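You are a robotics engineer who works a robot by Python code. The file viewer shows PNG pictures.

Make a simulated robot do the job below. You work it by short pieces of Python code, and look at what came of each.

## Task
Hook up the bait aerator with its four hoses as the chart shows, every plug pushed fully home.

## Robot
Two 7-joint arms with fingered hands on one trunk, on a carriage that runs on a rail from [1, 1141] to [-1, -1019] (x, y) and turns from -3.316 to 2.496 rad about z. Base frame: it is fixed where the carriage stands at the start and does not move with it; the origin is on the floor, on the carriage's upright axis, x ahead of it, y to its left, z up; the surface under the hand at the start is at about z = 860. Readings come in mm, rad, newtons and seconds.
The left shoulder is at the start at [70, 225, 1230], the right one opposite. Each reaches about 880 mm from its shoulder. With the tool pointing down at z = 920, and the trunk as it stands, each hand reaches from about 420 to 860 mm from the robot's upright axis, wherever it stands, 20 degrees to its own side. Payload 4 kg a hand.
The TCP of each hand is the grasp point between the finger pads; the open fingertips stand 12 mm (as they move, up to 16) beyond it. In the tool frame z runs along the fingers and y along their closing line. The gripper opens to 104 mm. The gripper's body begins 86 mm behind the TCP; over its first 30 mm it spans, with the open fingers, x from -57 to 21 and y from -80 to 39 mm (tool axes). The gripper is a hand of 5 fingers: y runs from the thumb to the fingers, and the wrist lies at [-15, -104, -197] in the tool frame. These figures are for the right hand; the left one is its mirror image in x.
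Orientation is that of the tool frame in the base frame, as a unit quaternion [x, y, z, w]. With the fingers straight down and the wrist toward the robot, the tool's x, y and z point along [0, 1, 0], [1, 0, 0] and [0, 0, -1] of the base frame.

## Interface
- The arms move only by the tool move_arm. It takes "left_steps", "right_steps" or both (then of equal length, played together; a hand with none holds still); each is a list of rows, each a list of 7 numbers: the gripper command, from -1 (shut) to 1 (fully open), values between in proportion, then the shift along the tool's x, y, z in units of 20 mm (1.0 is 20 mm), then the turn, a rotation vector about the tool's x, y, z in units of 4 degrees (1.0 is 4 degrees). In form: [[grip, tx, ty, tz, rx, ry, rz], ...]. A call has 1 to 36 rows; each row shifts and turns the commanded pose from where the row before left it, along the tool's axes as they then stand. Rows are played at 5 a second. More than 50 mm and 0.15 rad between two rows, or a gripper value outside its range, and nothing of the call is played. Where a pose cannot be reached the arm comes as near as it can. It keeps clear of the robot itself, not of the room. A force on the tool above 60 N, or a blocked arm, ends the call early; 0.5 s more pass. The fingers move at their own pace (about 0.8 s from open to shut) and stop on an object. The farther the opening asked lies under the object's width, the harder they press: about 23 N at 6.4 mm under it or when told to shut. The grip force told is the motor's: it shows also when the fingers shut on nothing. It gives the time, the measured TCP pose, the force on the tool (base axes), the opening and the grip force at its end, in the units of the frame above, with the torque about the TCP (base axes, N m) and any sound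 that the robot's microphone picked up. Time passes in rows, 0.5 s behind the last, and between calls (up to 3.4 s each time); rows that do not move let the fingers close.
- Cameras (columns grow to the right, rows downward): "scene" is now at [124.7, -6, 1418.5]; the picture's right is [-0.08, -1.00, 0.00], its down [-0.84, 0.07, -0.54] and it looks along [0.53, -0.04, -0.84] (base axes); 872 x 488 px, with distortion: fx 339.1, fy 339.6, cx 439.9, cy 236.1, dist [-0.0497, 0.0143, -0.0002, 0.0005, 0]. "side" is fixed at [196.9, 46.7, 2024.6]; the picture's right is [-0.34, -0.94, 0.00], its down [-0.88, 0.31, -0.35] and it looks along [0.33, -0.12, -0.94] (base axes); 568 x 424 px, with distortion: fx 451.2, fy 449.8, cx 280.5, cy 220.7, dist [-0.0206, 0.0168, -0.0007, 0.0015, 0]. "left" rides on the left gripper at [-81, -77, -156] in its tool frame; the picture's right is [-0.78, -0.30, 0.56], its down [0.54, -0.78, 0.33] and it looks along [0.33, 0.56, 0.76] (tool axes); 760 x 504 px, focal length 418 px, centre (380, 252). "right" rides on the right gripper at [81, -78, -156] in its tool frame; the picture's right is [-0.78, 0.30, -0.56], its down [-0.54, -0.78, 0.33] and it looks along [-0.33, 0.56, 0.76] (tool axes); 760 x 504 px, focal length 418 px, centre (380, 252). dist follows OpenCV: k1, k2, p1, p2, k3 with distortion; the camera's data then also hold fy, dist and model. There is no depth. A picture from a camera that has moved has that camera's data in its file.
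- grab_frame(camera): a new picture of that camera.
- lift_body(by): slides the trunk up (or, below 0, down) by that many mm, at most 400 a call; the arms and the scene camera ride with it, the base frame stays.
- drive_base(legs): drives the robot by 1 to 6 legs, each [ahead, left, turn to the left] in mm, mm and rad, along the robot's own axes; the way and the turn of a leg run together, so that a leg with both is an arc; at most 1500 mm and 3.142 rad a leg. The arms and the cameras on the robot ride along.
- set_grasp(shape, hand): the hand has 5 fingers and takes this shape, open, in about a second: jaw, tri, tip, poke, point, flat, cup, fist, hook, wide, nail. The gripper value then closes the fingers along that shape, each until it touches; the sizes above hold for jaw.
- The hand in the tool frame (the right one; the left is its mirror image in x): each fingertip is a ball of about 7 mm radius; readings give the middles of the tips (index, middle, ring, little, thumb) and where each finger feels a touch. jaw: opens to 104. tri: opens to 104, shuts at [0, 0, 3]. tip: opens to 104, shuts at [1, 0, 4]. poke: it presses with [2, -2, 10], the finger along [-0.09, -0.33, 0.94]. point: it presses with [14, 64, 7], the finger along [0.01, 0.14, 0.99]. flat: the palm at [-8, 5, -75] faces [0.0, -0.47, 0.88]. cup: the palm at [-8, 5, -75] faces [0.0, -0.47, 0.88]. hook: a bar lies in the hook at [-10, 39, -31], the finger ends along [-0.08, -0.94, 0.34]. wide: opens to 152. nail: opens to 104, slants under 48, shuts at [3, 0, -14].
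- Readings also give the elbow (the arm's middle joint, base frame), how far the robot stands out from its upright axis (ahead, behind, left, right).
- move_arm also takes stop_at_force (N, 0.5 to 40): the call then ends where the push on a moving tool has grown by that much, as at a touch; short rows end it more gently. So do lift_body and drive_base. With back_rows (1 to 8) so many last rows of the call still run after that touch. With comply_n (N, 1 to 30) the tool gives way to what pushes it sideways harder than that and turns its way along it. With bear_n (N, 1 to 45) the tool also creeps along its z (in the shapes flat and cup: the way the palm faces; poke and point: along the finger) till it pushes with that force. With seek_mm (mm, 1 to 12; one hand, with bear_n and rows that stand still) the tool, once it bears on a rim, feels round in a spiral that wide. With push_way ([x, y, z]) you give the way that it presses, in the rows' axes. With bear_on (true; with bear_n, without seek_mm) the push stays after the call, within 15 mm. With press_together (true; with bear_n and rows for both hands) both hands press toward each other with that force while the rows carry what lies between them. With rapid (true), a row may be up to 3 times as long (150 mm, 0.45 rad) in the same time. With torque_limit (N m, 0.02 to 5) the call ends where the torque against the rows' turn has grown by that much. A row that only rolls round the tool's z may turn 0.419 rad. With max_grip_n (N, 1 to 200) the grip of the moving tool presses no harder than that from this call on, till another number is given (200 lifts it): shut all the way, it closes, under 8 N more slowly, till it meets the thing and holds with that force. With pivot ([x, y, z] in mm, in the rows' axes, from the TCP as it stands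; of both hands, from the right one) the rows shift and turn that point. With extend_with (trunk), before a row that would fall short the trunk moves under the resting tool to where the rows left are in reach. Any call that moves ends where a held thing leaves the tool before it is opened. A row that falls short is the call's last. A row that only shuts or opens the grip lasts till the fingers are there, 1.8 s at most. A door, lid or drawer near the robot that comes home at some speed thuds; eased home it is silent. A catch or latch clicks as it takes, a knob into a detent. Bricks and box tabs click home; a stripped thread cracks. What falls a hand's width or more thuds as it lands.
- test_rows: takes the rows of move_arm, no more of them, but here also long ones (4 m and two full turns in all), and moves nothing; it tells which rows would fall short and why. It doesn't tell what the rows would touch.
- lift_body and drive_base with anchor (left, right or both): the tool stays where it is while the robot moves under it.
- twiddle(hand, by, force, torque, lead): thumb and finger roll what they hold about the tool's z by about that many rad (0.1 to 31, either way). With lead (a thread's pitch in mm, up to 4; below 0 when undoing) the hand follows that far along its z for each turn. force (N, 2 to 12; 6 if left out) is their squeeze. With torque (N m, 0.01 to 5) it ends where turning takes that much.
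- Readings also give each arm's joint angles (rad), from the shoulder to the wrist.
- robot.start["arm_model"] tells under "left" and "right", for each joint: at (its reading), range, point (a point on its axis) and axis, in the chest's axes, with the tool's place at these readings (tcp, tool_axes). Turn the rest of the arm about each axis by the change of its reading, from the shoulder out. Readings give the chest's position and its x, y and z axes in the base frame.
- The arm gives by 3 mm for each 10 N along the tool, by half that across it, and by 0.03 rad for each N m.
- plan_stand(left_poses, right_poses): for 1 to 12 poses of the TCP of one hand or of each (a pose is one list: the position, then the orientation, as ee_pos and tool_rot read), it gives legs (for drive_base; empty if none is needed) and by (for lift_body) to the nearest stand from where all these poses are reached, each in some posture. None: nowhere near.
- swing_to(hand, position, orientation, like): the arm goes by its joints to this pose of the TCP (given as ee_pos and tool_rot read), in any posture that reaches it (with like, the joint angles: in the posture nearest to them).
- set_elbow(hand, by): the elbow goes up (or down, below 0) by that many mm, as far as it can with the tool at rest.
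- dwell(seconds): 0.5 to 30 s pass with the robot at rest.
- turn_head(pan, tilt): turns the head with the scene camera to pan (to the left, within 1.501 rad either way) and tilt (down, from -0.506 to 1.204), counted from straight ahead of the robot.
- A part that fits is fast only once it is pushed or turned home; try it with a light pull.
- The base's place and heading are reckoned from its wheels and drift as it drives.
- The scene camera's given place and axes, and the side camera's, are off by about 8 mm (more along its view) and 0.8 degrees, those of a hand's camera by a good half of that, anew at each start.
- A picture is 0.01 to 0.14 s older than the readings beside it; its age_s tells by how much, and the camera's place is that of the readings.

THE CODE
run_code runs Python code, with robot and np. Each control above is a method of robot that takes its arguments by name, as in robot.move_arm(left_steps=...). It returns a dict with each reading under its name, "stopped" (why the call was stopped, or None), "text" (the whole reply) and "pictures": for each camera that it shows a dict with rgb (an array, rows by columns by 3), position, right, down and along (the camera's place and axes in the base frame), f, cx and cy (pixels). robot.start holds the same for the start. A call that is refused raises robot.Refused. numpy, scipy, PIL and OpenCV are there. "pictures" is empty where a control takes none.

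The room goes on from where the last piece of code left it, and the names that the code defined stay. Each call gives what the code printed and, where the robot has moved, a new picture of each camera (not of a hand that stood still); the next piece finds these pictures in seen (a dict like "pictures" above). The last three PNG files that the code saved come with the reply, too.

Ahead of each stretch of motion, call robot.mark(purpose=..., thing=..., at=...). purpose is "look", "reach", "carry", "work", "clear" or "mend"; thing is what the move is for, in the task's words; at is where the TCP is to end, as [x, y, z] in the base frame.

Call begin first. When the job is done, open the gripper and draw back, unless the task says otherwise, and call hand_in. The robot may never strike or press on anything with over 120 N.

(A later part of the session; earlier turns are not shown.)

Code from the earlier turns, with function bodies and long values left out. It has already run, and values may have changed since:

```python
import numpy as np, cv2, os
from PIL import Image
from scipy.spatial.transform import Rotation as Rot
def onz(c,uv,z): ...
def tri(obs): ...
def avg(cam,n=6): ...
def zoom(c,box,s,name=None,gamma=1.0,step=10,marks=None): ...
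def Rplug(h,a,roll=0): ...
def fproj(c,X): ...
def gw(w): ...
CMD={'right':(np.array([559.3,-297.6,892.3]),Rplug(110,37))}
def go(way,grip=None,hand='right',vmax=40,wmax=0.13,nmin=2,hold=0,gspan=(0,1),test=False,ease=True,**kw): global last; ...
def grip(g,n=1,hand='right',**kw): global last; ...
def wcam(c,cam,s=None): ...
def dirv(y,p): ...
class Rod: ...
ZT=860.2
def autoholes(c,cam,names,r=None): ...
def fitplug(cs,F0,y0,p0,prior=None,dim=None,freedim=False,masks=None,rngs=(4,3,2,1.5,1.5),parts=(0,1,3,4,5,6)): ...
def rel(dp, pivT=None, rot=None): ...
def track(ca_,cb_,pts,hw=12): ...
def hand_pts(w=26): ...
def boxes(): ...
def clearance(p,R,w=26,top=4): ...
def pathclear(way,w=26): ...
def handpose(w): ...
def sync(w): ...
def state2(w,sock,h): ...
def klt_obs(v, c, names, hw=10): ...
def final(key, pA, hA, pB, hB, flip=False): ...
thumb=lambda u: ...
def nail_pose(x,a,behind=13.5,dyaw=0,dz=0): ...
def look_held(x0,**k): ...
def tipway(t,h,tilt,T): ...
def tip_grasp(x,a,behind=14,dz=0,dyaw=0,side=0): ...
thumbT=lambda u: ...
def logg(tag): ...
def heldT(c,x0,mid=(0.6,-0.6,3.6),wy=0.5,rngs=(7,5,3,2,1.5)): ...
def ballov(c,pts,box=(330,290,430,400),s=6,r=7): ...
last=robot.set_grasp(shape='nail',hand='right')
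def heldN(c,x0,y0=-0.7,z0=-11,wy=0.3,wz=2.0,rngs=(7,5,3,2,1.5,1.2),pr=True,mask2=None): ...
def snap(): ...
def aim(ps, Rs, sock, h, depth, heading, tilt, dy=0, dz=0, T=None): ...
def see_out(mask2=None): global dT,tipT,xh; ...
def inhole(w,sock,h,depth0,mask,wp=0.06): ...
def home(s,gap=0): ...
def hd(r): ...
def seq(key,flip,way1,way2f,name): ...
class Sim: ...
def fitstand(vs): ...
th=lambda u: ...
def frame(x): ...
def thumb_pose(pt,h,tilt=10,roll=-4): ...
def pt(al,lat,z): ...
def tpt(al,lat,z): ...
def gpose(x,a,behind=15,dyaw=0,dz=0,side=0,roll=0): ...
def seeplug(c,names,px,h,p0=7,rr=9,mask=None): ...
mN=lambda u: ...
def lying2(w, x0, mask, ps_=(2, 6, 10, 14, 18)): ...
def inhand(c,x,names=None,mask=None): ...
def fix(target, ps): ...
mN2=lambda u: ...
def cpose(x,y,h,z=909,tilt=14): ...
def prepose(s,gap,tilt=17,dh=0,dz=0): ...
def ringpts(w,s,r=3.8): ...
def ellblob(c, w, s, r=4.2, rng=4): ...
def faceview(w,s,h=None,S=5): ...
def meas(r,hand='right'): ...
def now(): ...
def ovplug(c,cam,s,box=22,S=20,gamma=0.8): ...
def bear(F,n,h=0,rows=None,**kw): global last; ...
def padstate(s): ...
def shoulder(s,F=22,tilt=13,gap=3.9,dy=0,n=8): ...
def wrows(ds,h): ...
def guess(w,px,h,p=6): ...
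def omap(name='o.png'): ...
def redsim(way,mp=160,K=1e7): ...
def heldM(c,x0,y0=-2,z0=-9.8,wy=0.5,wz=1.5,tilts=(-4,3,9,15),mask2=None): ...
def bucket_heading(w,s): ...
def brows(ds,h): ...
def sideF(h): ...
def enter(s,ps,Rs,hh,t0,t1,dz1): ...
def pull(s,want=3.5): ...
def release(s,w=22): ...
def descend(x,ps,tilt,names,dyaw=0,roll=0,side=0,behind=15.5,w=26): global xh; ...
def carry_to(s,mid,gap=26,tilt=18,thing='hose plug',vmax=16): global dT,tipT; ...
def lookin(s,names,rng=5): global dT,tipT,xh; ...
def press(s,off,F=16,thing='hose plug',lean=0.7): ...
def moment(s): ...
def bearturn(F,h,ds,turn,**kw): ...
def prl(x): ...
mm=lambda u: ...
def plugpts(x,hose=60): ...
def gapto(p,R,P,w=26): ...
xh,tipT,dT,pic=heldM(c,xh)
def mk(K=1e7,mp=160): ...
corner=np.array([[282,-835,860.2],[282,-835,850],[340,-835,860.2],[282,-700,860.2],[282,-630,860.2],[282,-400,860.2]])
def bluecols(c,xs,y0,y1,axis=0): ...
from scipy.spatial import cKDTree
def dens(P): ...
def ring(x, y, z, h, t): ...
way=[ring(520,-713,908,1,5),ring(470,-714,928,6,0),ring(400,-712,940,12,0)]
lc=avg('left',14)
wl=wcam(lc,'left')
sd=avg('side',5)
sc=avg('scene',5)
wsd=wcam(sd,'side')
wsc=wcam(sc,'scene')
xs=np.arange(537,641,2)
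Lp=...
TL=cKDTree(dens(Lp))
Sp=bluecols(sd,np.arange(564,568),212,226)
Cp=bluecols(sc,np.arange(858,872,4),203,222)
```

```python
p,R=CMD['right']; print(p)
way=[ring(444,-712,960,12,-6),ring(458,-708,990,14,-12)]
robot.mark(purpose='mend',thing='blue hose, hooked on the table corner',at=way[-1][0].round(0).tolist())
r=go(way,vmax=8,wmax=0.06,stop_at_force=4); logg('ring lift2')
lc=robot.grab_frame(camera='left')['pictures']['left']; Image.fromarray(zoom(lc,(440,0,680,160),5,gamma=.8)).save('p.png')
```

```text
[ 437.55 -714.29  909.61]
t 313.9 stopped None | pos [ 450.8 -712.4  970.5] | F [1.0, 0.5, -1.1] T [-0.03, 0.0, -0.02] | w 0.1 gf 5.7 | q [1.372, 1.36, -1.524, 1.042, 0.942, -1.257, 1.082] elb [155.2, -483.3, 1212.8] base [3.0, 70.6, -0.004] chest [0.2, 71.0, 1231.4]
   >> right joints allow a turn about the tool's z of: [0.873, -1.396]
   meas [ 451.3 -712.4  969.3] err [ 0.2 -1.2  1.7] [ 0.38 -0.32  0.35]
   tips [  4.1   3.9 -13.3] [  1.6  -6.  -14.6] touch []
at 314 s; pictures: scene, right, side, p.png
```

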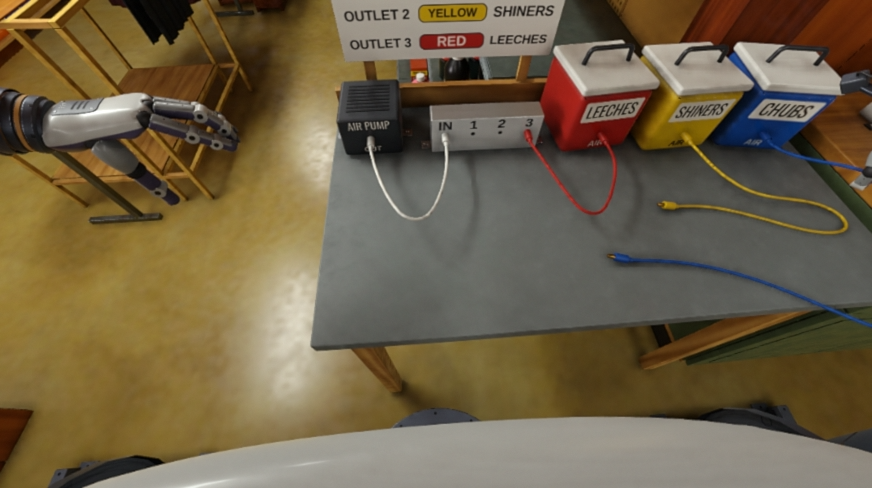

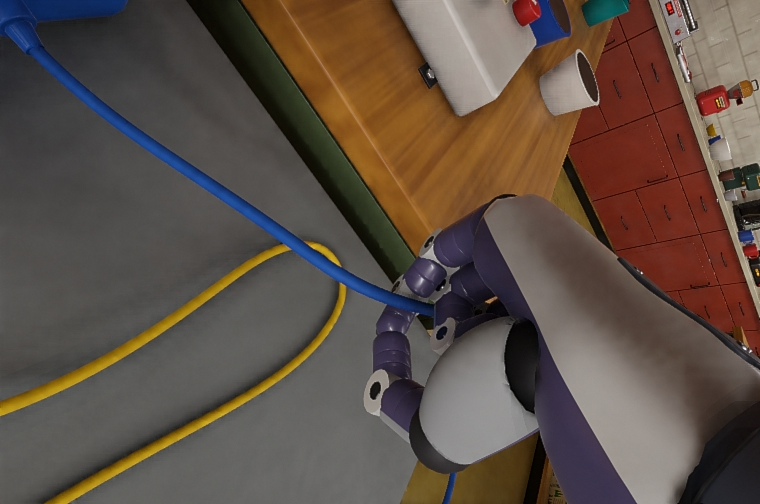

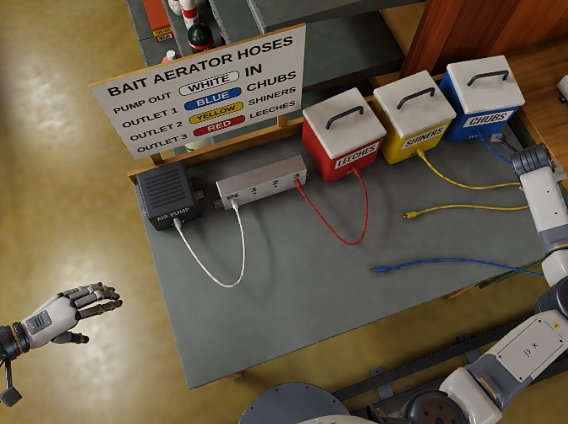

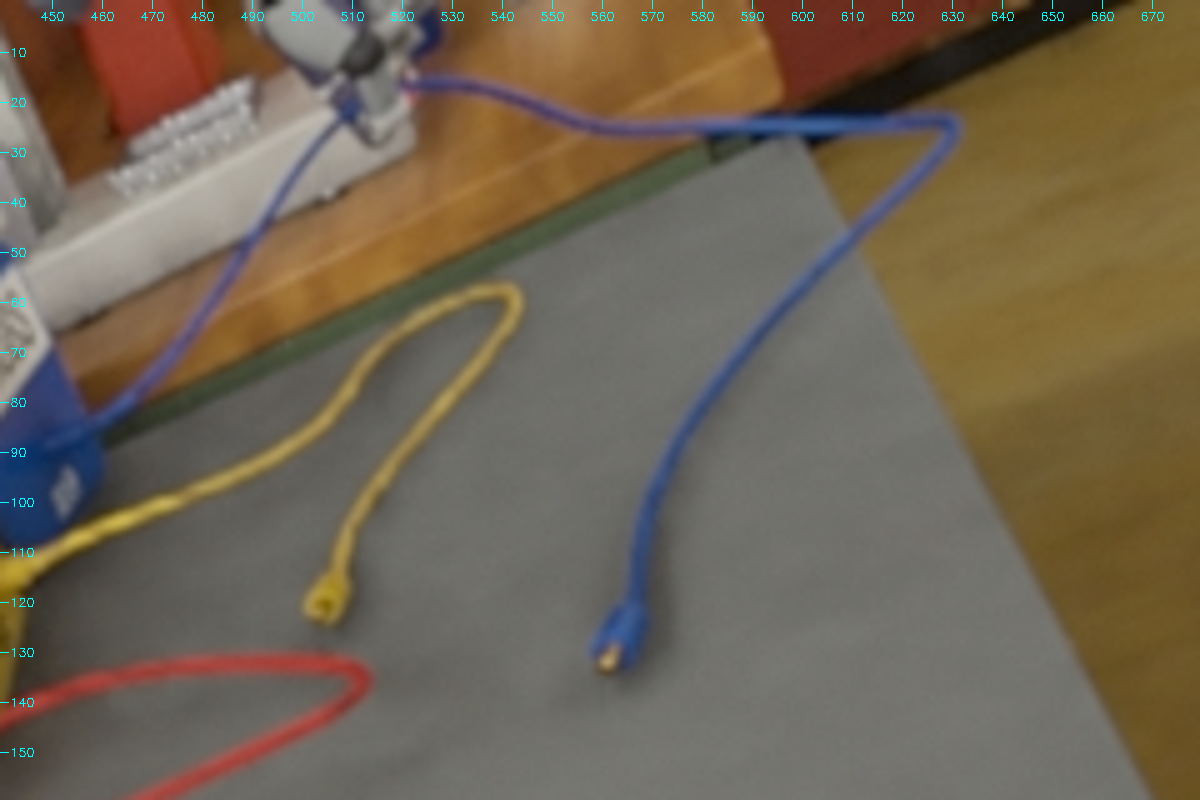

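```python
print([ (k,last[k]) for k in last if 'head' in k])
robot.mark(purpose='look',thing='blue hose at the table corner',at=CMD['right'][0].round(0).tolist())
r=robot.turn_head(pan=-0.5,tilt=0.95); print([ (k,r[k]) for k in r if 'head' in k]); last=r
sc=robot.grab_frame(camera='scene')['pictures']['scene']; wsc=wcam(sc,'scene')
u=fproj(wsc,corner)[0].astype(int); print(u)
Image.fromarray(zoom(sc,(u[0]-130,u[1]-100,u[0]+70,u[1]+70),6,gamma=.8,marks=fproj(wsc,corner))).save('p.png')
```

```text
[('robot x, y, heading', [3.0, 70.6, -0.004]), ('head pan, tilt', [-0.08, 1.005])]
[('robot x, y, heading', [3.0, 70.6, -0.004]), ('head pan, tilt', [-0.501, 0.948])]
[730 182]
at 316 s; pictures: scene, side, p.png
```

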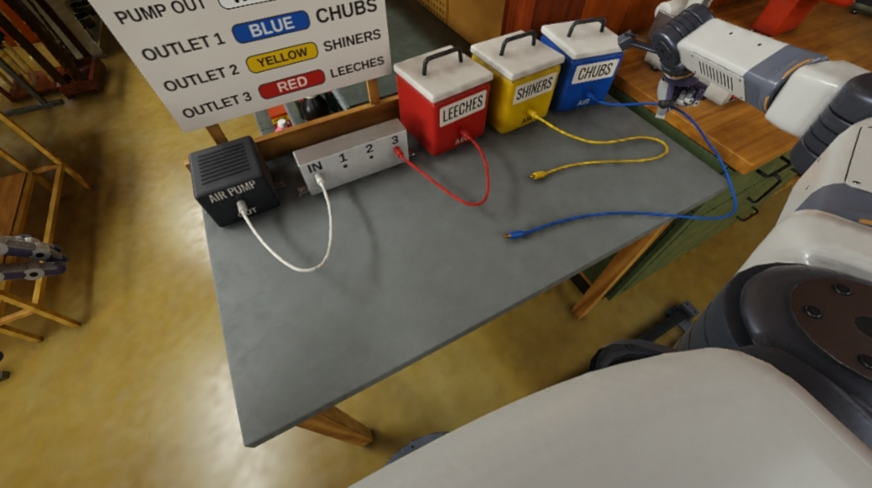

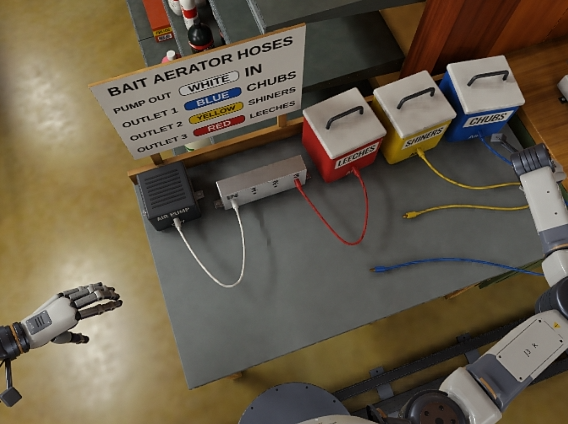

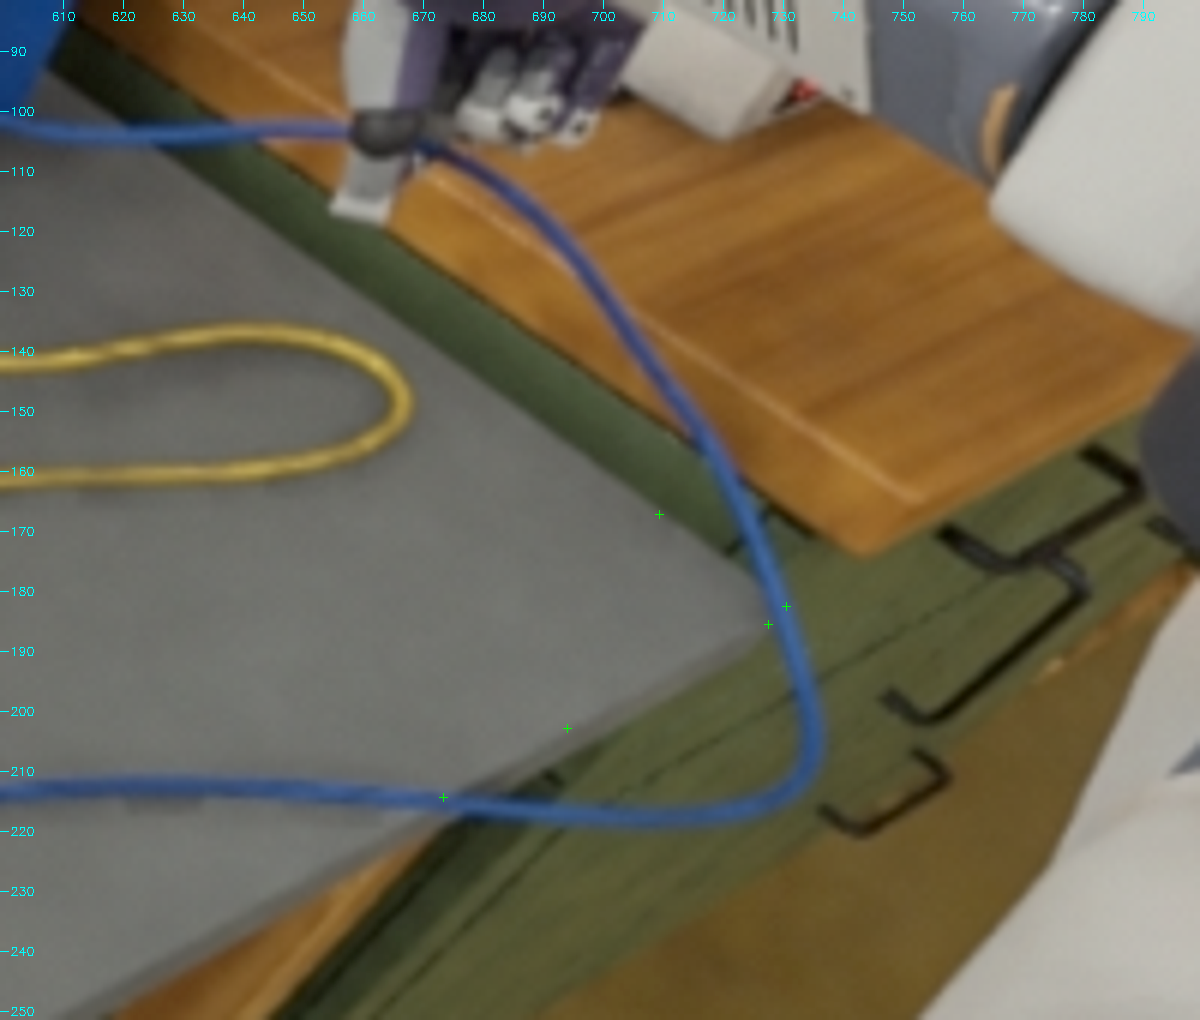

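```python
xs=np.arange(526,631,2); yy=np.interp(xs,[526,535,545,560,600,630],[16,17,20.5,25,24.5,24]); Lp=bluecols(lc,xs,yy-3,yy+4); TL=cKDTree(dens(Lp)); wl=wcam(lc,'left')
ys=np.arange(116,208,7); xx=np.interp(ys,[116,130,150,170,190,206],[688,700,714,725,732,735]); Cp=bluecols(sc,ys,xx-5,xx+6,axis=1)
for u in Cp:
    X=np.array([onz(wsc,u,z) for z in np.arange(830,1000,0.5)]); dl=TL.query(fproj(wl,X))[0]; print(u.round(1),X[dl.argmin()].round(0),dl.min().round(1))
print(autoholes(sc,'scene',['1','2']))
Image.fromarray(np.hstack([zoom(sc,(712,165,747,200),22,gamma=.7,step=5),zoom(lc,(580,8,615,43),22,gamma=.7,step=5)])).save('p.png')
```

```text
[687.3 116. ] [ 423. -748.  980.] 0.1
[694.3 123. ] [ 408. -766.  966.] 0.2
[699.6 130. ] [ 394. -780.  952.] 0.6
[704.4 137. ] [ 380. -792.  938.] 1.0
[709.3 144. ] [ 366. -804.  924.] 0.9
[714.5 151. ] [ 351. -818.  910.] 0.4
[718.9 158. ] [ 336. -829.  896.] 0.1
[722.7 165. ] [ 320. -832.  885.] 0.0
[725.7 172. ] [ 305. -830.  877.] 0.0
[728.3 179. ] [ 289. -822.  872.] 0.1
[730.6 186. ] [ 274. -816.  866.] 0.0
[732.8 193. ] [ 258. -808.  860.] 0.1
[734.4 200. ] [ 244. -799.  856.] 0.1
[734.8 207. ] [ 231. -784.  853.] 0.1
scene {'1': [-0.4, -0.1], '2': [-0.4, -0.1]}
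{'1': (345.03, 165.71), '2': (370.91, 156.64)}
at 316 s; pictures: p.png
```

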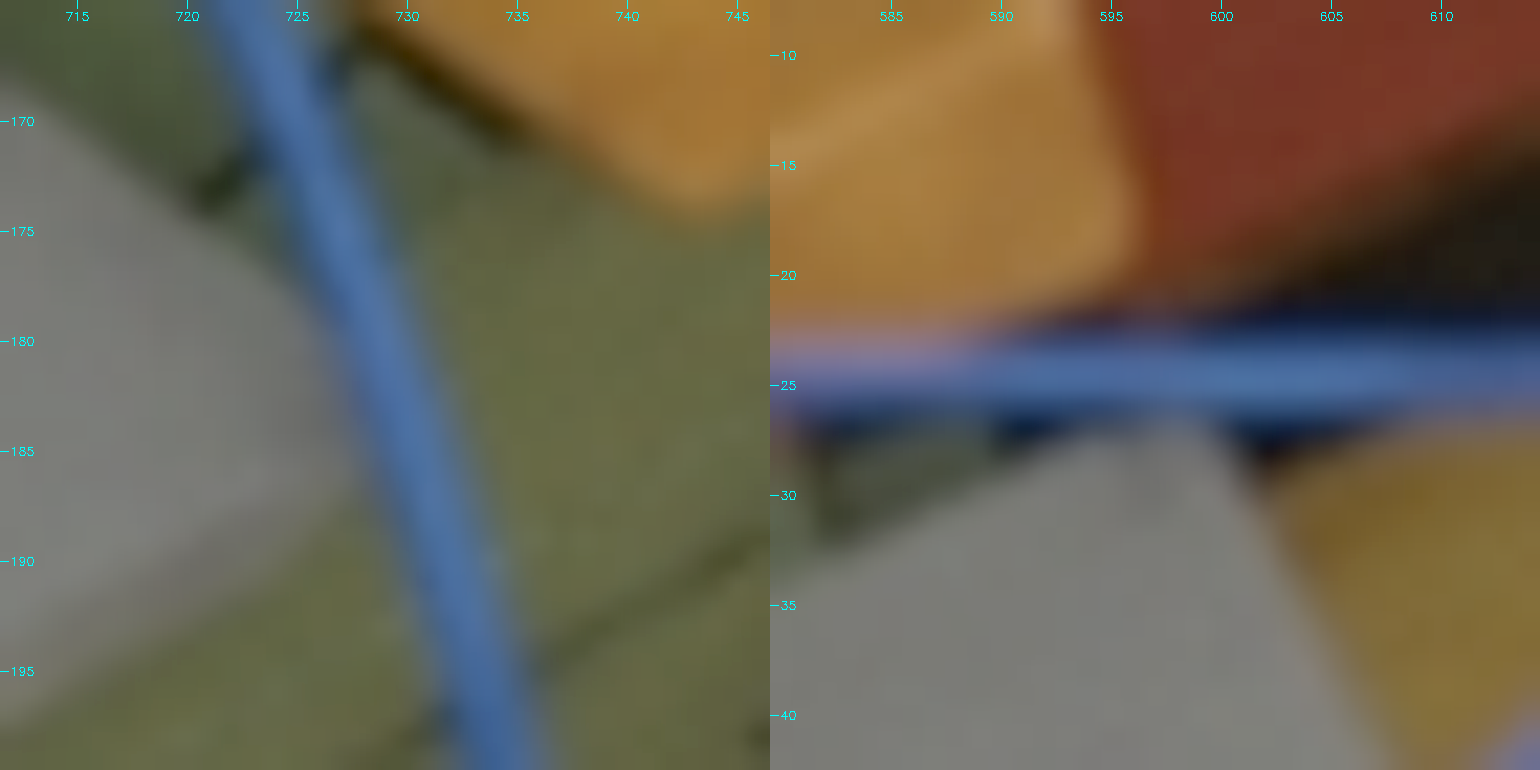

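```python
way=[ring(462,-665,990,2,-12),ring(480,-618,968,-14,-8),ring(480,-598,925,-22,0)]
robot.mark(purpose='mend',thing='blue hose, away from the table corner',at=way[-1][0].round(0).tolist())
r=go(way,vmax=8,wmax=0.06,stop_at_force=4); logg('ring swing')
```

```text
t 322.5 stopped None | pos [ 475.2 -598.   904.6] | F [0.8, -1.3, -1.1] T [0.03, 0.03, -0.02] | w 0.1 gf 6.1 | q [1.243, 1.232, -1.52, 1.218, 0.962, -1.548, 2.018] elb [191.3, -468.2, 1192.6] base [3.0, 70.6, -0.004] chest [1.1, 70.4, 1234.1]
   >> right joints allow a turn about the tool's z of: [0.873, -1.571]
   meas [ 475.7 -598.8  903.6] err [-1.2 -0.5  2.1] [ 0.19 -0.04  0.55]
   tips [  4.1   3.9 -13.3] [  1.6  -6.  -14.6] touch []
at 323 s; pictures: scene, right, side
```

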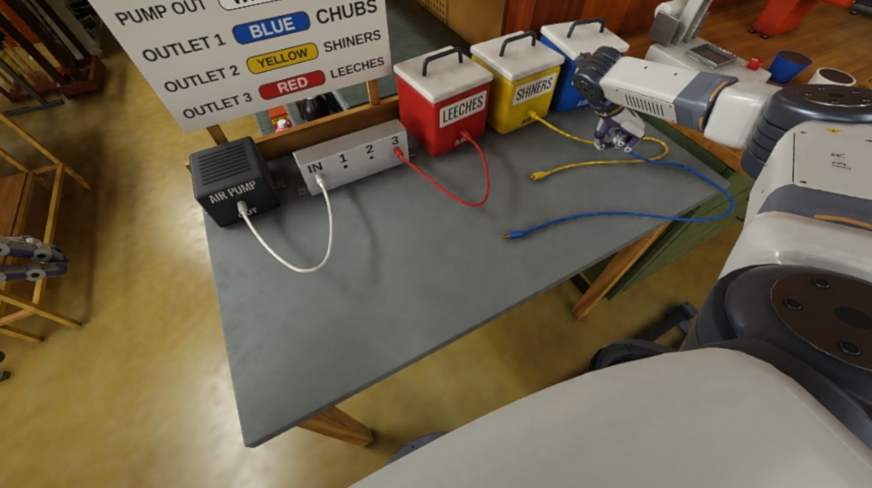

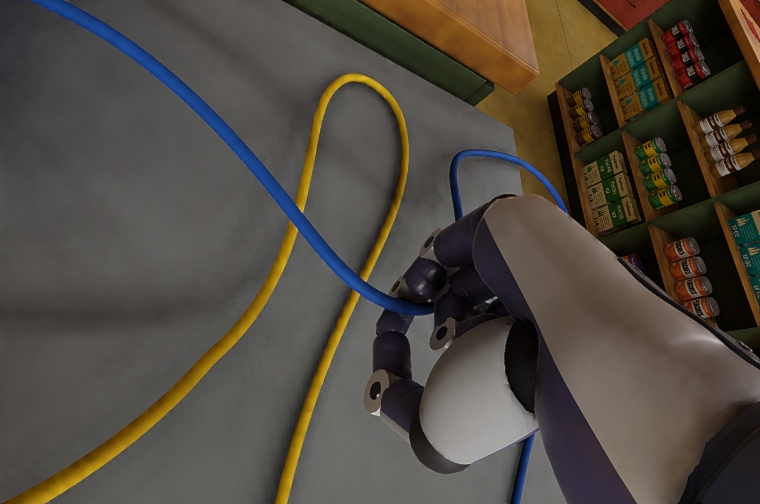

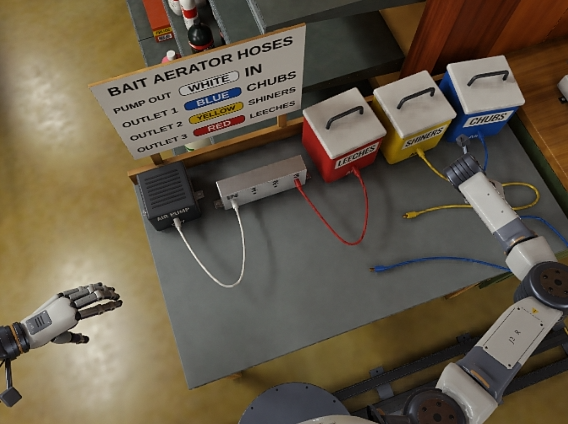

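```python
p,R=CMD['right']
robot.mark(purpose='clear',thing='blue hose',at=(p+[-6,-4,52]).round(0).tolist())
r=go([(p+[-3,-8,-3],R),(p+[-5,-10,10],R),(p+[-6,-4,52],Rplug(-12,4))],grip=gw(84),gspan=(0,0.35),vmax=9,wmax=0.06,max_grip_n=10)
```

```text
t 325.1 stopped None | pos [ 469.1 -603.1  956.7] | F [0.5, 0.8, 0.1] T [0.01, 0.0, -0.01] | w 83.1 gf 0.0 | q [1.288, 1.382, -1.47, 1.421, 0.906, -1.513, 1.911] elb [145.2, -486.5, 1213.6] base [3.0, 70.6, -0.004] chest [1.2, 70.5, 1234.1]
   >> right joints allow a turn about the tool's z of: [1.396, -1.396]
   meas [ 469.8 -603.   955.3] err [-1.1 -0.8  1.8] [0.2  0.11 0.2 ]
at 325 s; pictures: scene, right, side
```

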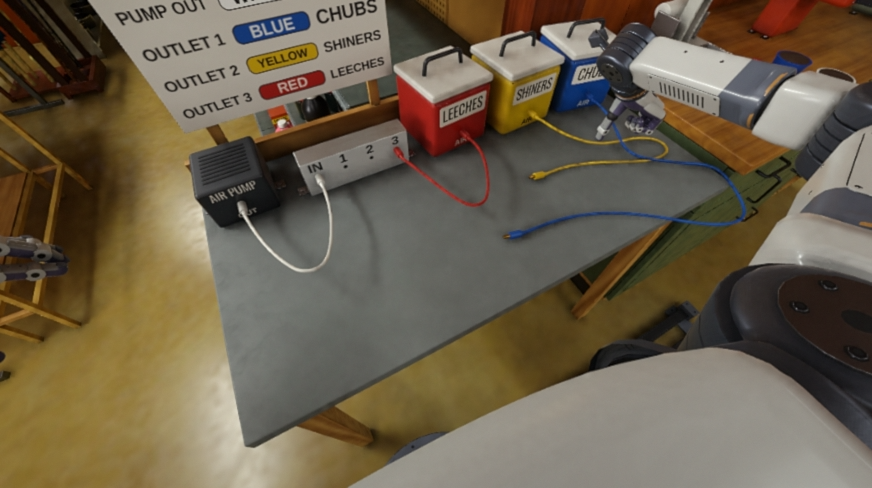

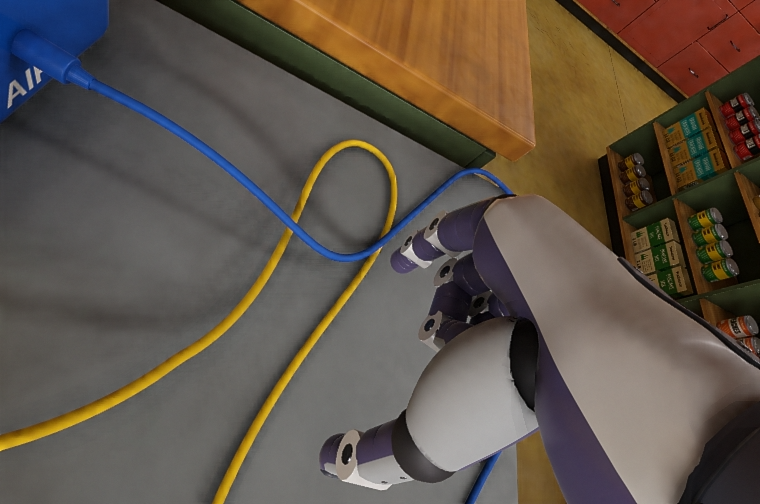

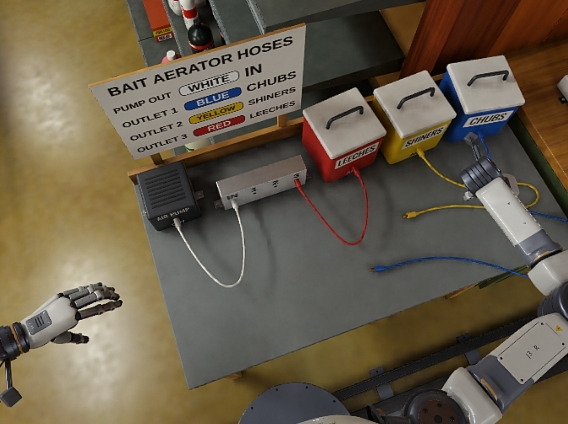

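```python
lc=avg('left',3); sc=avg('scene',3); c=avg('right',2); wl=wcam(lc,'left'); wsc=wcam(sc,'scene'); w=wcam(c,'right')
cn=np.array([[282,-835,860.2],[282,-785,860.2],[332,-835,860.2]])
Image.fromarray(np.vstack([np.hstack([zoom(sc,(680,150,760,235),9,gamma=.7,step=10,marks=fproj(wsc,cn)),zoom(c,(445,140,525,225),9,gamma=.7,marks=fproj(w,cn))]),zoom(lc,(500,5,660,85),9,gamma=.7,marks=fproj(wl,cn))])).save('p.png')
```

```text
at 325 s; pictures: p.png
```

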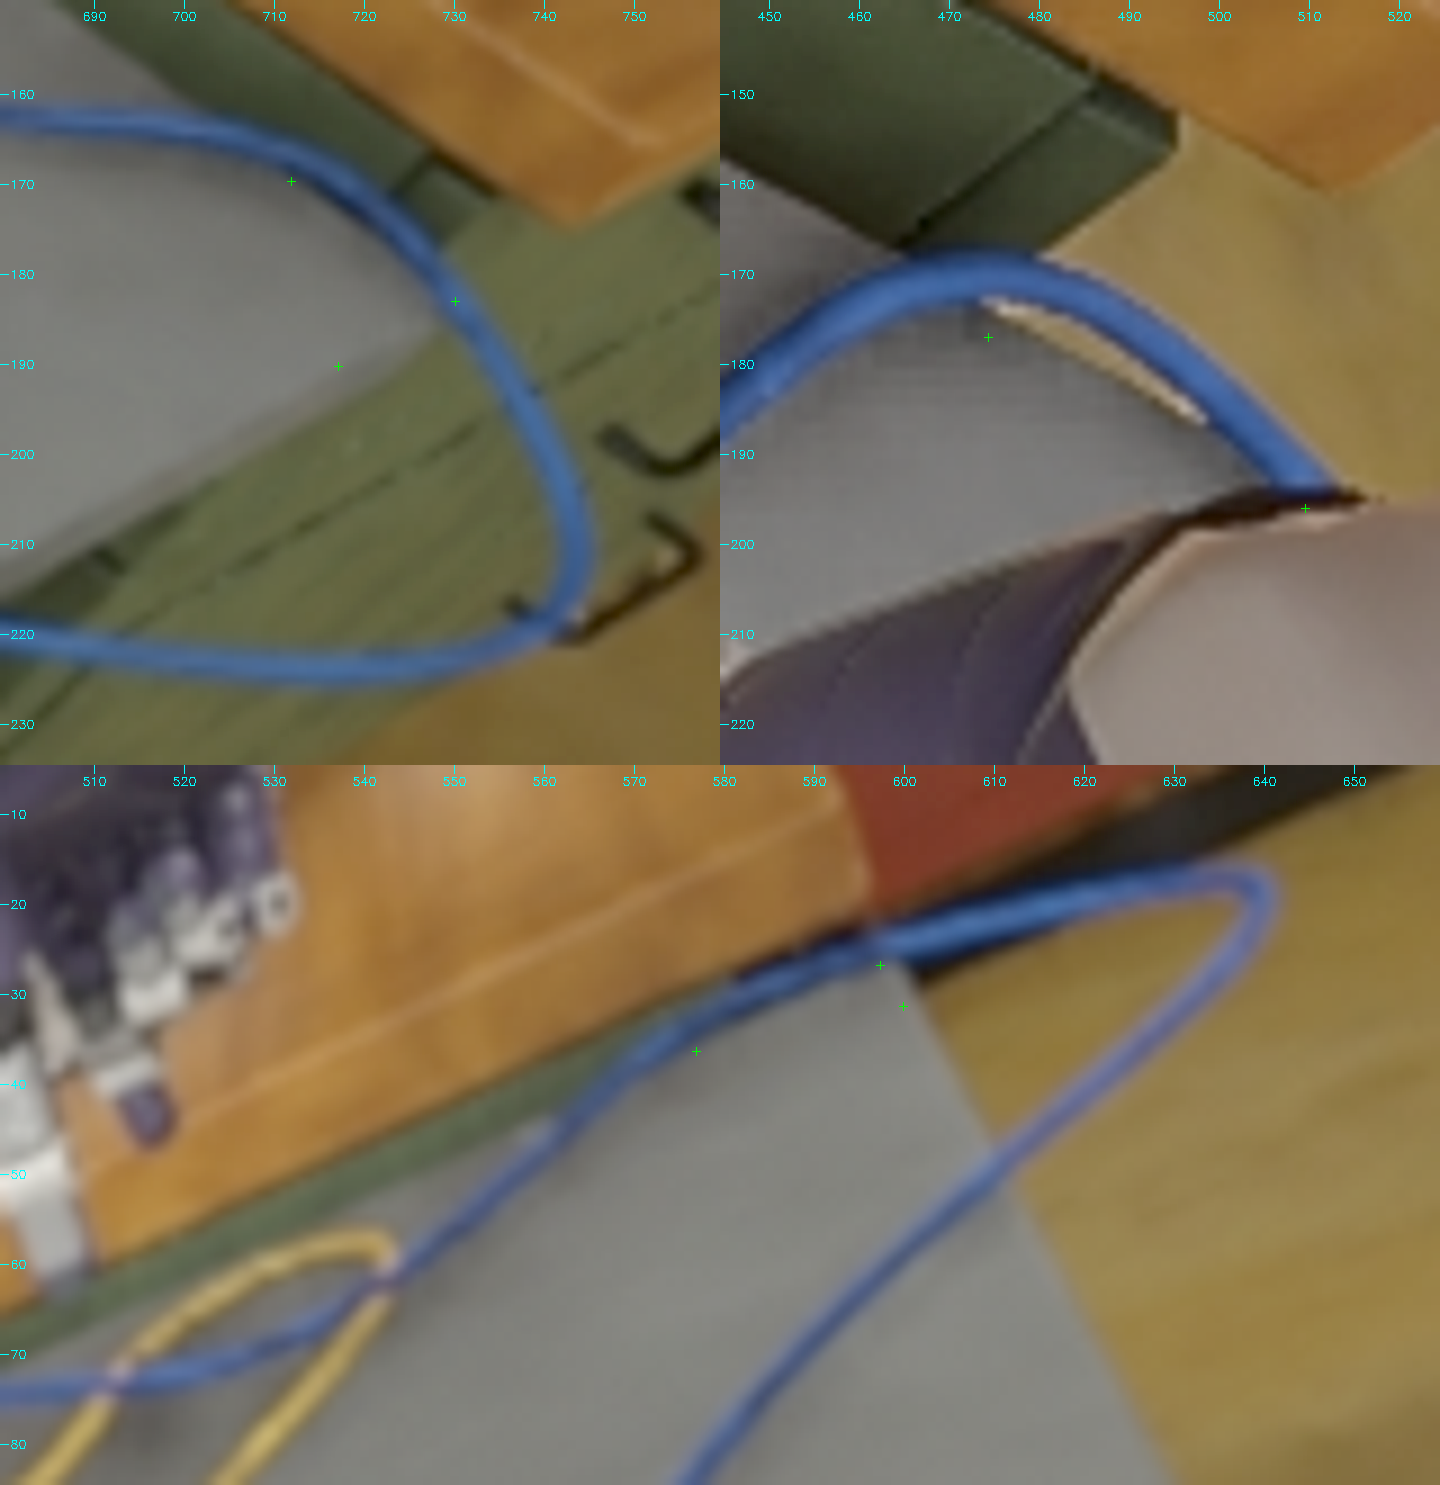

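```python
xs=np.arange(548,639,2); yy=np.interp(xs,[548,560,570,580,597,615,630,638],[57.5,47,37,31,24.5,20,17.5,17.5]); Lp=bluecols(lc,xs,yy-4,yy+5)
ys=np.arange(21,48,2); xx=np.interp(ys,[21,27,35,48],[640,636,628,612]); Lp2=bluecols(lc,ys,xx-5,xx+6,axis=1); TL=cKDTree(dens(np.vstack([Lp,Lp2])))
xs=np.arange(420,506,3); yy=np.interp(xs,[420,445,455,465,475,485,495,506],[208,186,177,172,170,173,180,190]); Rp=bluecols(c,xs,yy-7,yy+8); TRr=cKDTree(dens(Rp))
xs=np.arange(660,728,6); yy=np.interp(xs,[660,680,700,712,720,728],[161,162,163.5,167,171,179]); C1=bluecols(sc,xs,yy-5,yy+6)
ys=np.arange(180,216,4); xx=np.interp(ys,[180,190,200,210,216],[729,736,741,743.5,743]); C2=bluecols(sc,ys,xx-5,xx+6,axis=1)
xs=np.arange(736,670,-10); C3=bluecols(sc,xs,215,230)
for u in np.vstack([C1,C2,C3]):
    X=np.array([onz(wsc,u,z) for z in np.arange(835,905,0.5)]); dl=TL.query(fproj(wl,X))[0]; dr=TRr.query(fproj(w,X))[0]; print(u.round(1),'left',X[dl.argmin()].round(0),dl.min().round(1),'right',X[dr.argmin()].round(0),dr.min().round(1))
# the table's own corner by the same cameras, for the offset
print(tri([(wsc,(730.3,181.5)),(wl,(598.3,24.3))]))
```

```text
[660.  160.1] left [ 410. -728.  873.] 1.2 right [ 414. -739.  866.] 23.1
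[666.  160.7] left [ 405. -750.  866.] 0.0 right [ 405. -751.  865.] 10.8
[672.  161.3] left [ 397. -763.  865.] 0.1 right [ 397. -763.  865.] 0.3
[678.  162.1] left [ 387. -773.  866.] 0.0 right [ 388. -776.  864.] 0.1
[684.  162.8] left [ 379. -785.  866.] 0.0 right [ 380. -789.  863.] 0.1
[690. 163.] left [ 371. -798.  866.] 0.1 right [ 372. -800.  864.] 0.2
[696.  163.3] left [ 364. -812.  864.] 0.0 right [ 364. -812.  865.] 0.3
[702.  164.1] left [ 355. -822.  866.] 0.0 right [ 355. -824.  864.] 0.1
[708.  165.5] left [ 344. -829.  867.] 0.1 right [ 345. -833.  864.] 0.0
[714.  167.6] left [ 332. -837.  866.] 0.0 right [ 333. -841.  864.] 0.1
[720.  171.4] left [ 316. -834.  869.] 0.1 right [ 319. -848.  860.] 0.1
[726.  177.2] left [ 296. -831.  868.] 0.0 right [ 303. -863.  848.] 0.1
[728. 180.] left [ 289. -828.  868.] 0.0 right [ 297. -874.  838.] 0.1
[730.8 184. ] left [ 277. -823.  867.] 0.1 right [ 286. -872.  835.] 2.7
[733.9 188. ] left [ 266. -822.  864.] 0.1 right [ 273. -860.  840.] 3.6
[736.2 192. ] left [ 256. -817.  863.] 0.1 right [ 263. -860.  835.] 8.0
[738.5 196. ] left [ 246. -811.  862.] 0.0 right [ 252. -853.  835.] 18.1
[740.6 200. ] left [ 236. -806.  862.] 0.1 right [ 241. -845.  835.] 28.8
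[742.2 204. ] left [ 227. -798.  862.] 0.0 right [ 232. -837.  835.] 39.5
[743.2 208. ] left [ 219. -790.  860.] 0.1 right [ 223. -828.  835.] 50.5
[743.5 212. ] left [ 211. -781.  860.] 0.1 right [ 215. -817.  835.] 61.9
[736.  220.7] left [ 207. -768.  841.] 0.1 right [ 208. -777.  835.] 93.9
[726.  223.4] left [ 211. -721.  856.] 0.0 right [ 214. -749.  835.] 112.4
[716. 224.] left [ 220. -695.  860.] 0.0 right [ 224. -727.  835.] 126.7
[706.  223.3] left [ 224. -625.  900.] 0.0 right [ 236. -707.  835.] 138.9
[696.  222.4] left [ 243. -656.  862.] 0.0 right [ 249. -689.  835.] 151.7
[686.  220.9] left [ 256. -638.  863.] 0.1 right [ 263. -672.  835.] 164.5
[676.  219.5] left [ 270. -622.  863.] 0.1 right [ 277. -655.  835.] 176.6
(array([ 280.81, -825.14,  868.58]), [1.8, 1.8])
at 325 s; pictures: none, as the robot has not moved
```

```python
sd=avg('side',3); wsd=wcam(sd,'side')
x0=guess(wsc,(516.5,234),80); x,dat,dm=fitplug([wsc,wsd],x0[:3],x0[3],x0[4],prior=prl); print(x[:3],np.degrees(x[3:5]))
pm,Rm=meas(last); CMD['right']=(pm+[-0.2,0,0.6],Rot.from_matrix(np.array([Rm,CMD['right'][1]])).mean().as_matrix())
x[4]=np.radians(np.clip(np.degrees(x[4]),2,10)); x[2]=ZT+7.45+24*np.sin(x[4])
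pg,Rg=gpose(x,13,15.5)
way=[(np.array([440,-470,962.]),Rplug(25,8)),(np.array([405,-340,945.]),Rplug(62,12)),(pg+[0,-6,52],Rg),(pg+[0,0,30],Rg)]
robot.mark(purpose='mend',thing='other blue hose plug',at=way[-1][0].round(0).tolist())
r=go(way,grip=gw(30),gspan=(0,0.6),vmax=30,wmax=0.13,hold=1)
if r is not None:
    c=avg('right',3); w=wcam(c,'right'); u=fproj(w,x[:3]-12*dirv(*x[3:5]))[0]; print(u)
    x,pic=lying2(w,x,mm,ps_=(2,8,14)); ps,Rs=handpose(w); print(ps,now()[0]); Image.fromarray(pic).save('p.png')
```

```text
[ 397.07 -279.53  882.45] [113.03  46.86]
t 329.5 stopped None | pos [ 405.8 -293.9  889.5] | F [-0.2, -0.3, -0.3] T [-0.02, 0.0, 0.02] | w 30.5 gf 0.1 | q [0.948, 1.627, -1.471, 2.032, 1.709, -0.445, -0.148] elb [69.3, -496.8, 1225.7] base [3.0, 70.6, -0.004] chest [1.0, 70.0, 1228.2]
   >> right joints allow a turn about the tool's z of: [0.0, 0.0]
   meas [ 406.  -292.8  888.5] err [1.8 0.6 0.3] [ 0.15 -0.33  0.25]
[358.71 355.45]
code113:11: RuntimeWarning: Mean of empty slice.
  out.append((np.sqrt((r**2).mean()),x,dat,ok.sum(),(ok&(I_==5)).sum())); print(p0,'->',x[:3].round(1),np.degrees(x[3:5]).round(1),'rms %.2f'%out[-1][0],out[-1][3:])
numpy/_core/_methods.py:144: RuntimeWarning: invalid value encountered in scalar divide
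  ret = ret.dtype.type(ret / rcount)
2 -> [ 500.2 -526.4  868.5] [103.1   2. ] rms nan (np.int64(0), np.int64(0))
8 -> [ 416.7 -331.   870.9] [105.4   8. ] rms nan (np.int64(0), np.int64(0))
14 -> [ 383.5 -331.7  876.2] [189.1  22.5] rms 0.52 (np.int64(18), np.int64(1))
[ 405.45 -291.77  888.75] [ 405.89 -292.93  888.48]
at 330 s; pictures: scene, right, side, p.png
```

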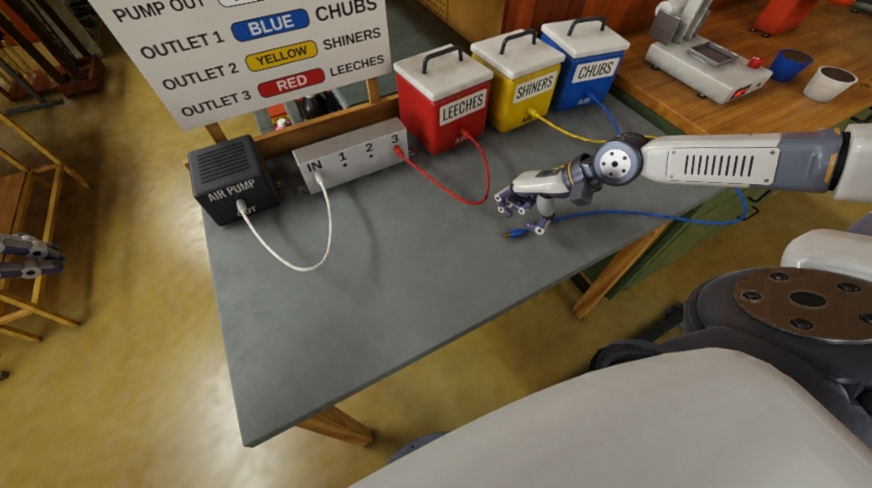

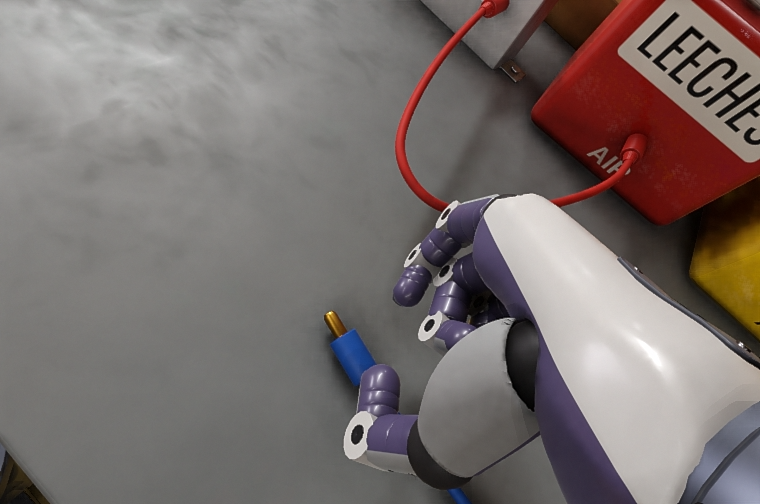

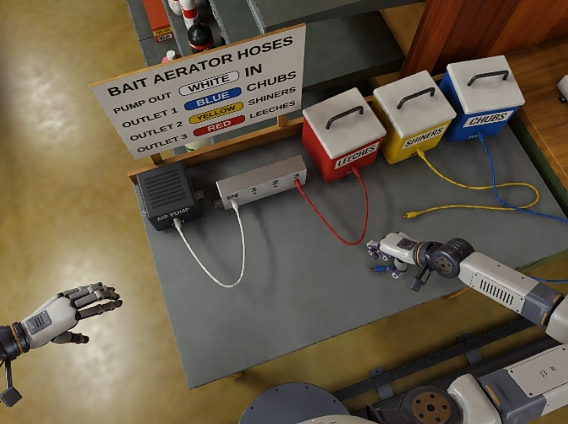

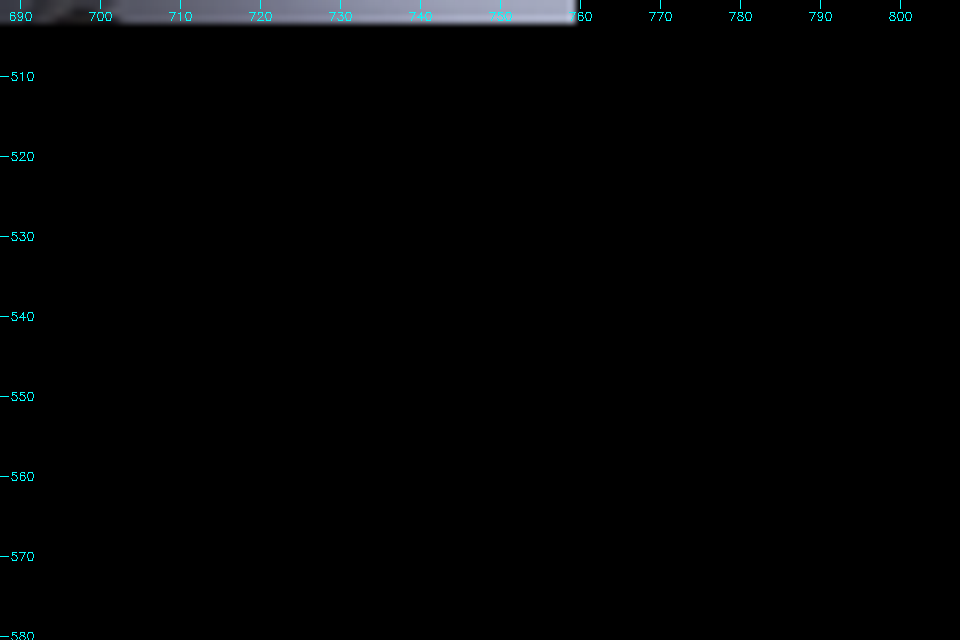

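```python
A=onz(w,(331,317),870); B=onz(w,(358,367),868); hg=np.degrees(np.arctan2(*(A-B)[1::-1])); print(A,B,hg)
x,pic=lying2(w,guess(w,(354,358),hg),mm,ps_=(2,8,14)); Image.fromarray(pic).save('p.png')
```

```text
[ 404.85 -267.11  870.  ] [ 398.   -294.18  868.  ] 75.79278833712742
2 -> [ 403.4 -277.5  867.4] [76.  -1.3] rms 0.29 (np.int64(64), np.int64(0))
8 -> [ 403.3 -277.6  867.4] [76.1 -1. ] rms 0.33 (np.int64(64), np.int64(0))
14 -> [ 403.2 -277.5  867.6] [76.8  0.8] rms 0.29 (np.int64(64), np.int64(0))
at 330 s; pictures: p.png
```

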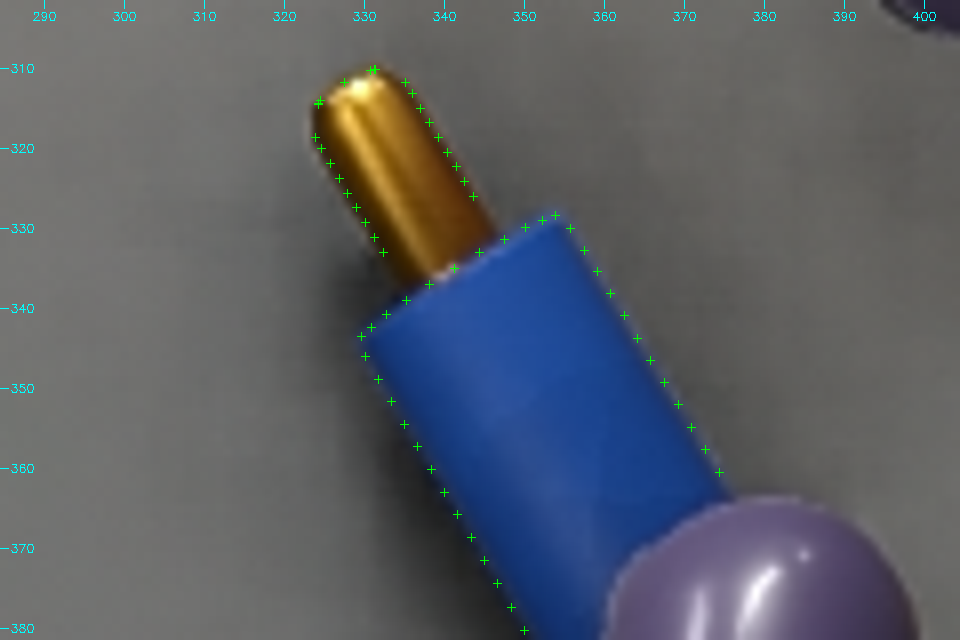

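```python
def seat(x,names=()):
    global xh
    c=avg('right',2); wv=wcam(c,'right'); x,pic=lying2(wv,x,mN2,ps_=(max(np.degrees(x[4]),2),)); p_,R_=handpose(wv)
    d_=dirv(*x[3:5]); F=R_.T@(x[:3]-p_); dd=R_.T@d_; s_=(F[0]-2.8)/dd[0]; a=F-s_*dd; xh=np.r_[F,np.arctan2(dd[1],dd[0]),np.arcsin(dd[2])]
    print('behind %.1f'%s_,'axis at pads',a.round(1),'dir',np.degrees(xh[3:5]).round(1),'hand',p_.round(1),now()[0].round(1))
    return abs(a[2]+11.2)<1.0 and abs(s_-15.5)<2.2 and abs(a[1]+1)<3.5,x,pic
x[4]=0; x[2]=867.7
ps=(2*ps+now()[0])/3
pg,Rg=fix(gpose(x,11,15.5,dz=-0.2),ps); print(pg)
robot.mark(purpose='mend',thing='other blue hose plug',at=pg.round(0).tolist())
r=go([(pg+[0,0,22],Rg),(pg,Rg)],grip=gw(26),gspan=(0.2,0.7),vmax=8,wmax=0.13,hold=1)
if r is not None:
    ok,xg,pic=seat(x); print(ok)
    if ok: grip(-1,3,max_grip_n=10); logg('b2 grip')
```

```text
[ 398.96 -294.73  856.07]
t 331.9 stopped None | pos [ 400.2 -294.6  858.4] | F [-0.7, -1.1, -0.3] T [-0.03, 0.0, -0.02] | w 26.0 gf 0.0 | q [0.925, 1.59, -1.614, 2.232, 0.346, -0.658, 1.597] elb [77.2, -493.2, 1220.0] base [3.0, 70.6, -0.004] chest [0.8, 70.1, 1228.2]
   >> right joints allow a turn about the tool's z of: [1.92, -0.349]
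   meas [ 401.1 -293.9  857. ] err [2.2 0.8 0.9] [ 0.17 -0.12  0.41]
2 -> [ 403.3 -278.7  867.5] [78.2  2.9] rms 0.21 (np.int64(78), np.int64(10))
behind 13.9 axis at pads [ 2.8 -1.1 -9.6] dir [-1.8  8.3] hand [ 401.2 -293.5  856.9] [ 401.1 -294.   857. ]
False
at 332 s; pictures: scene, right, side
```

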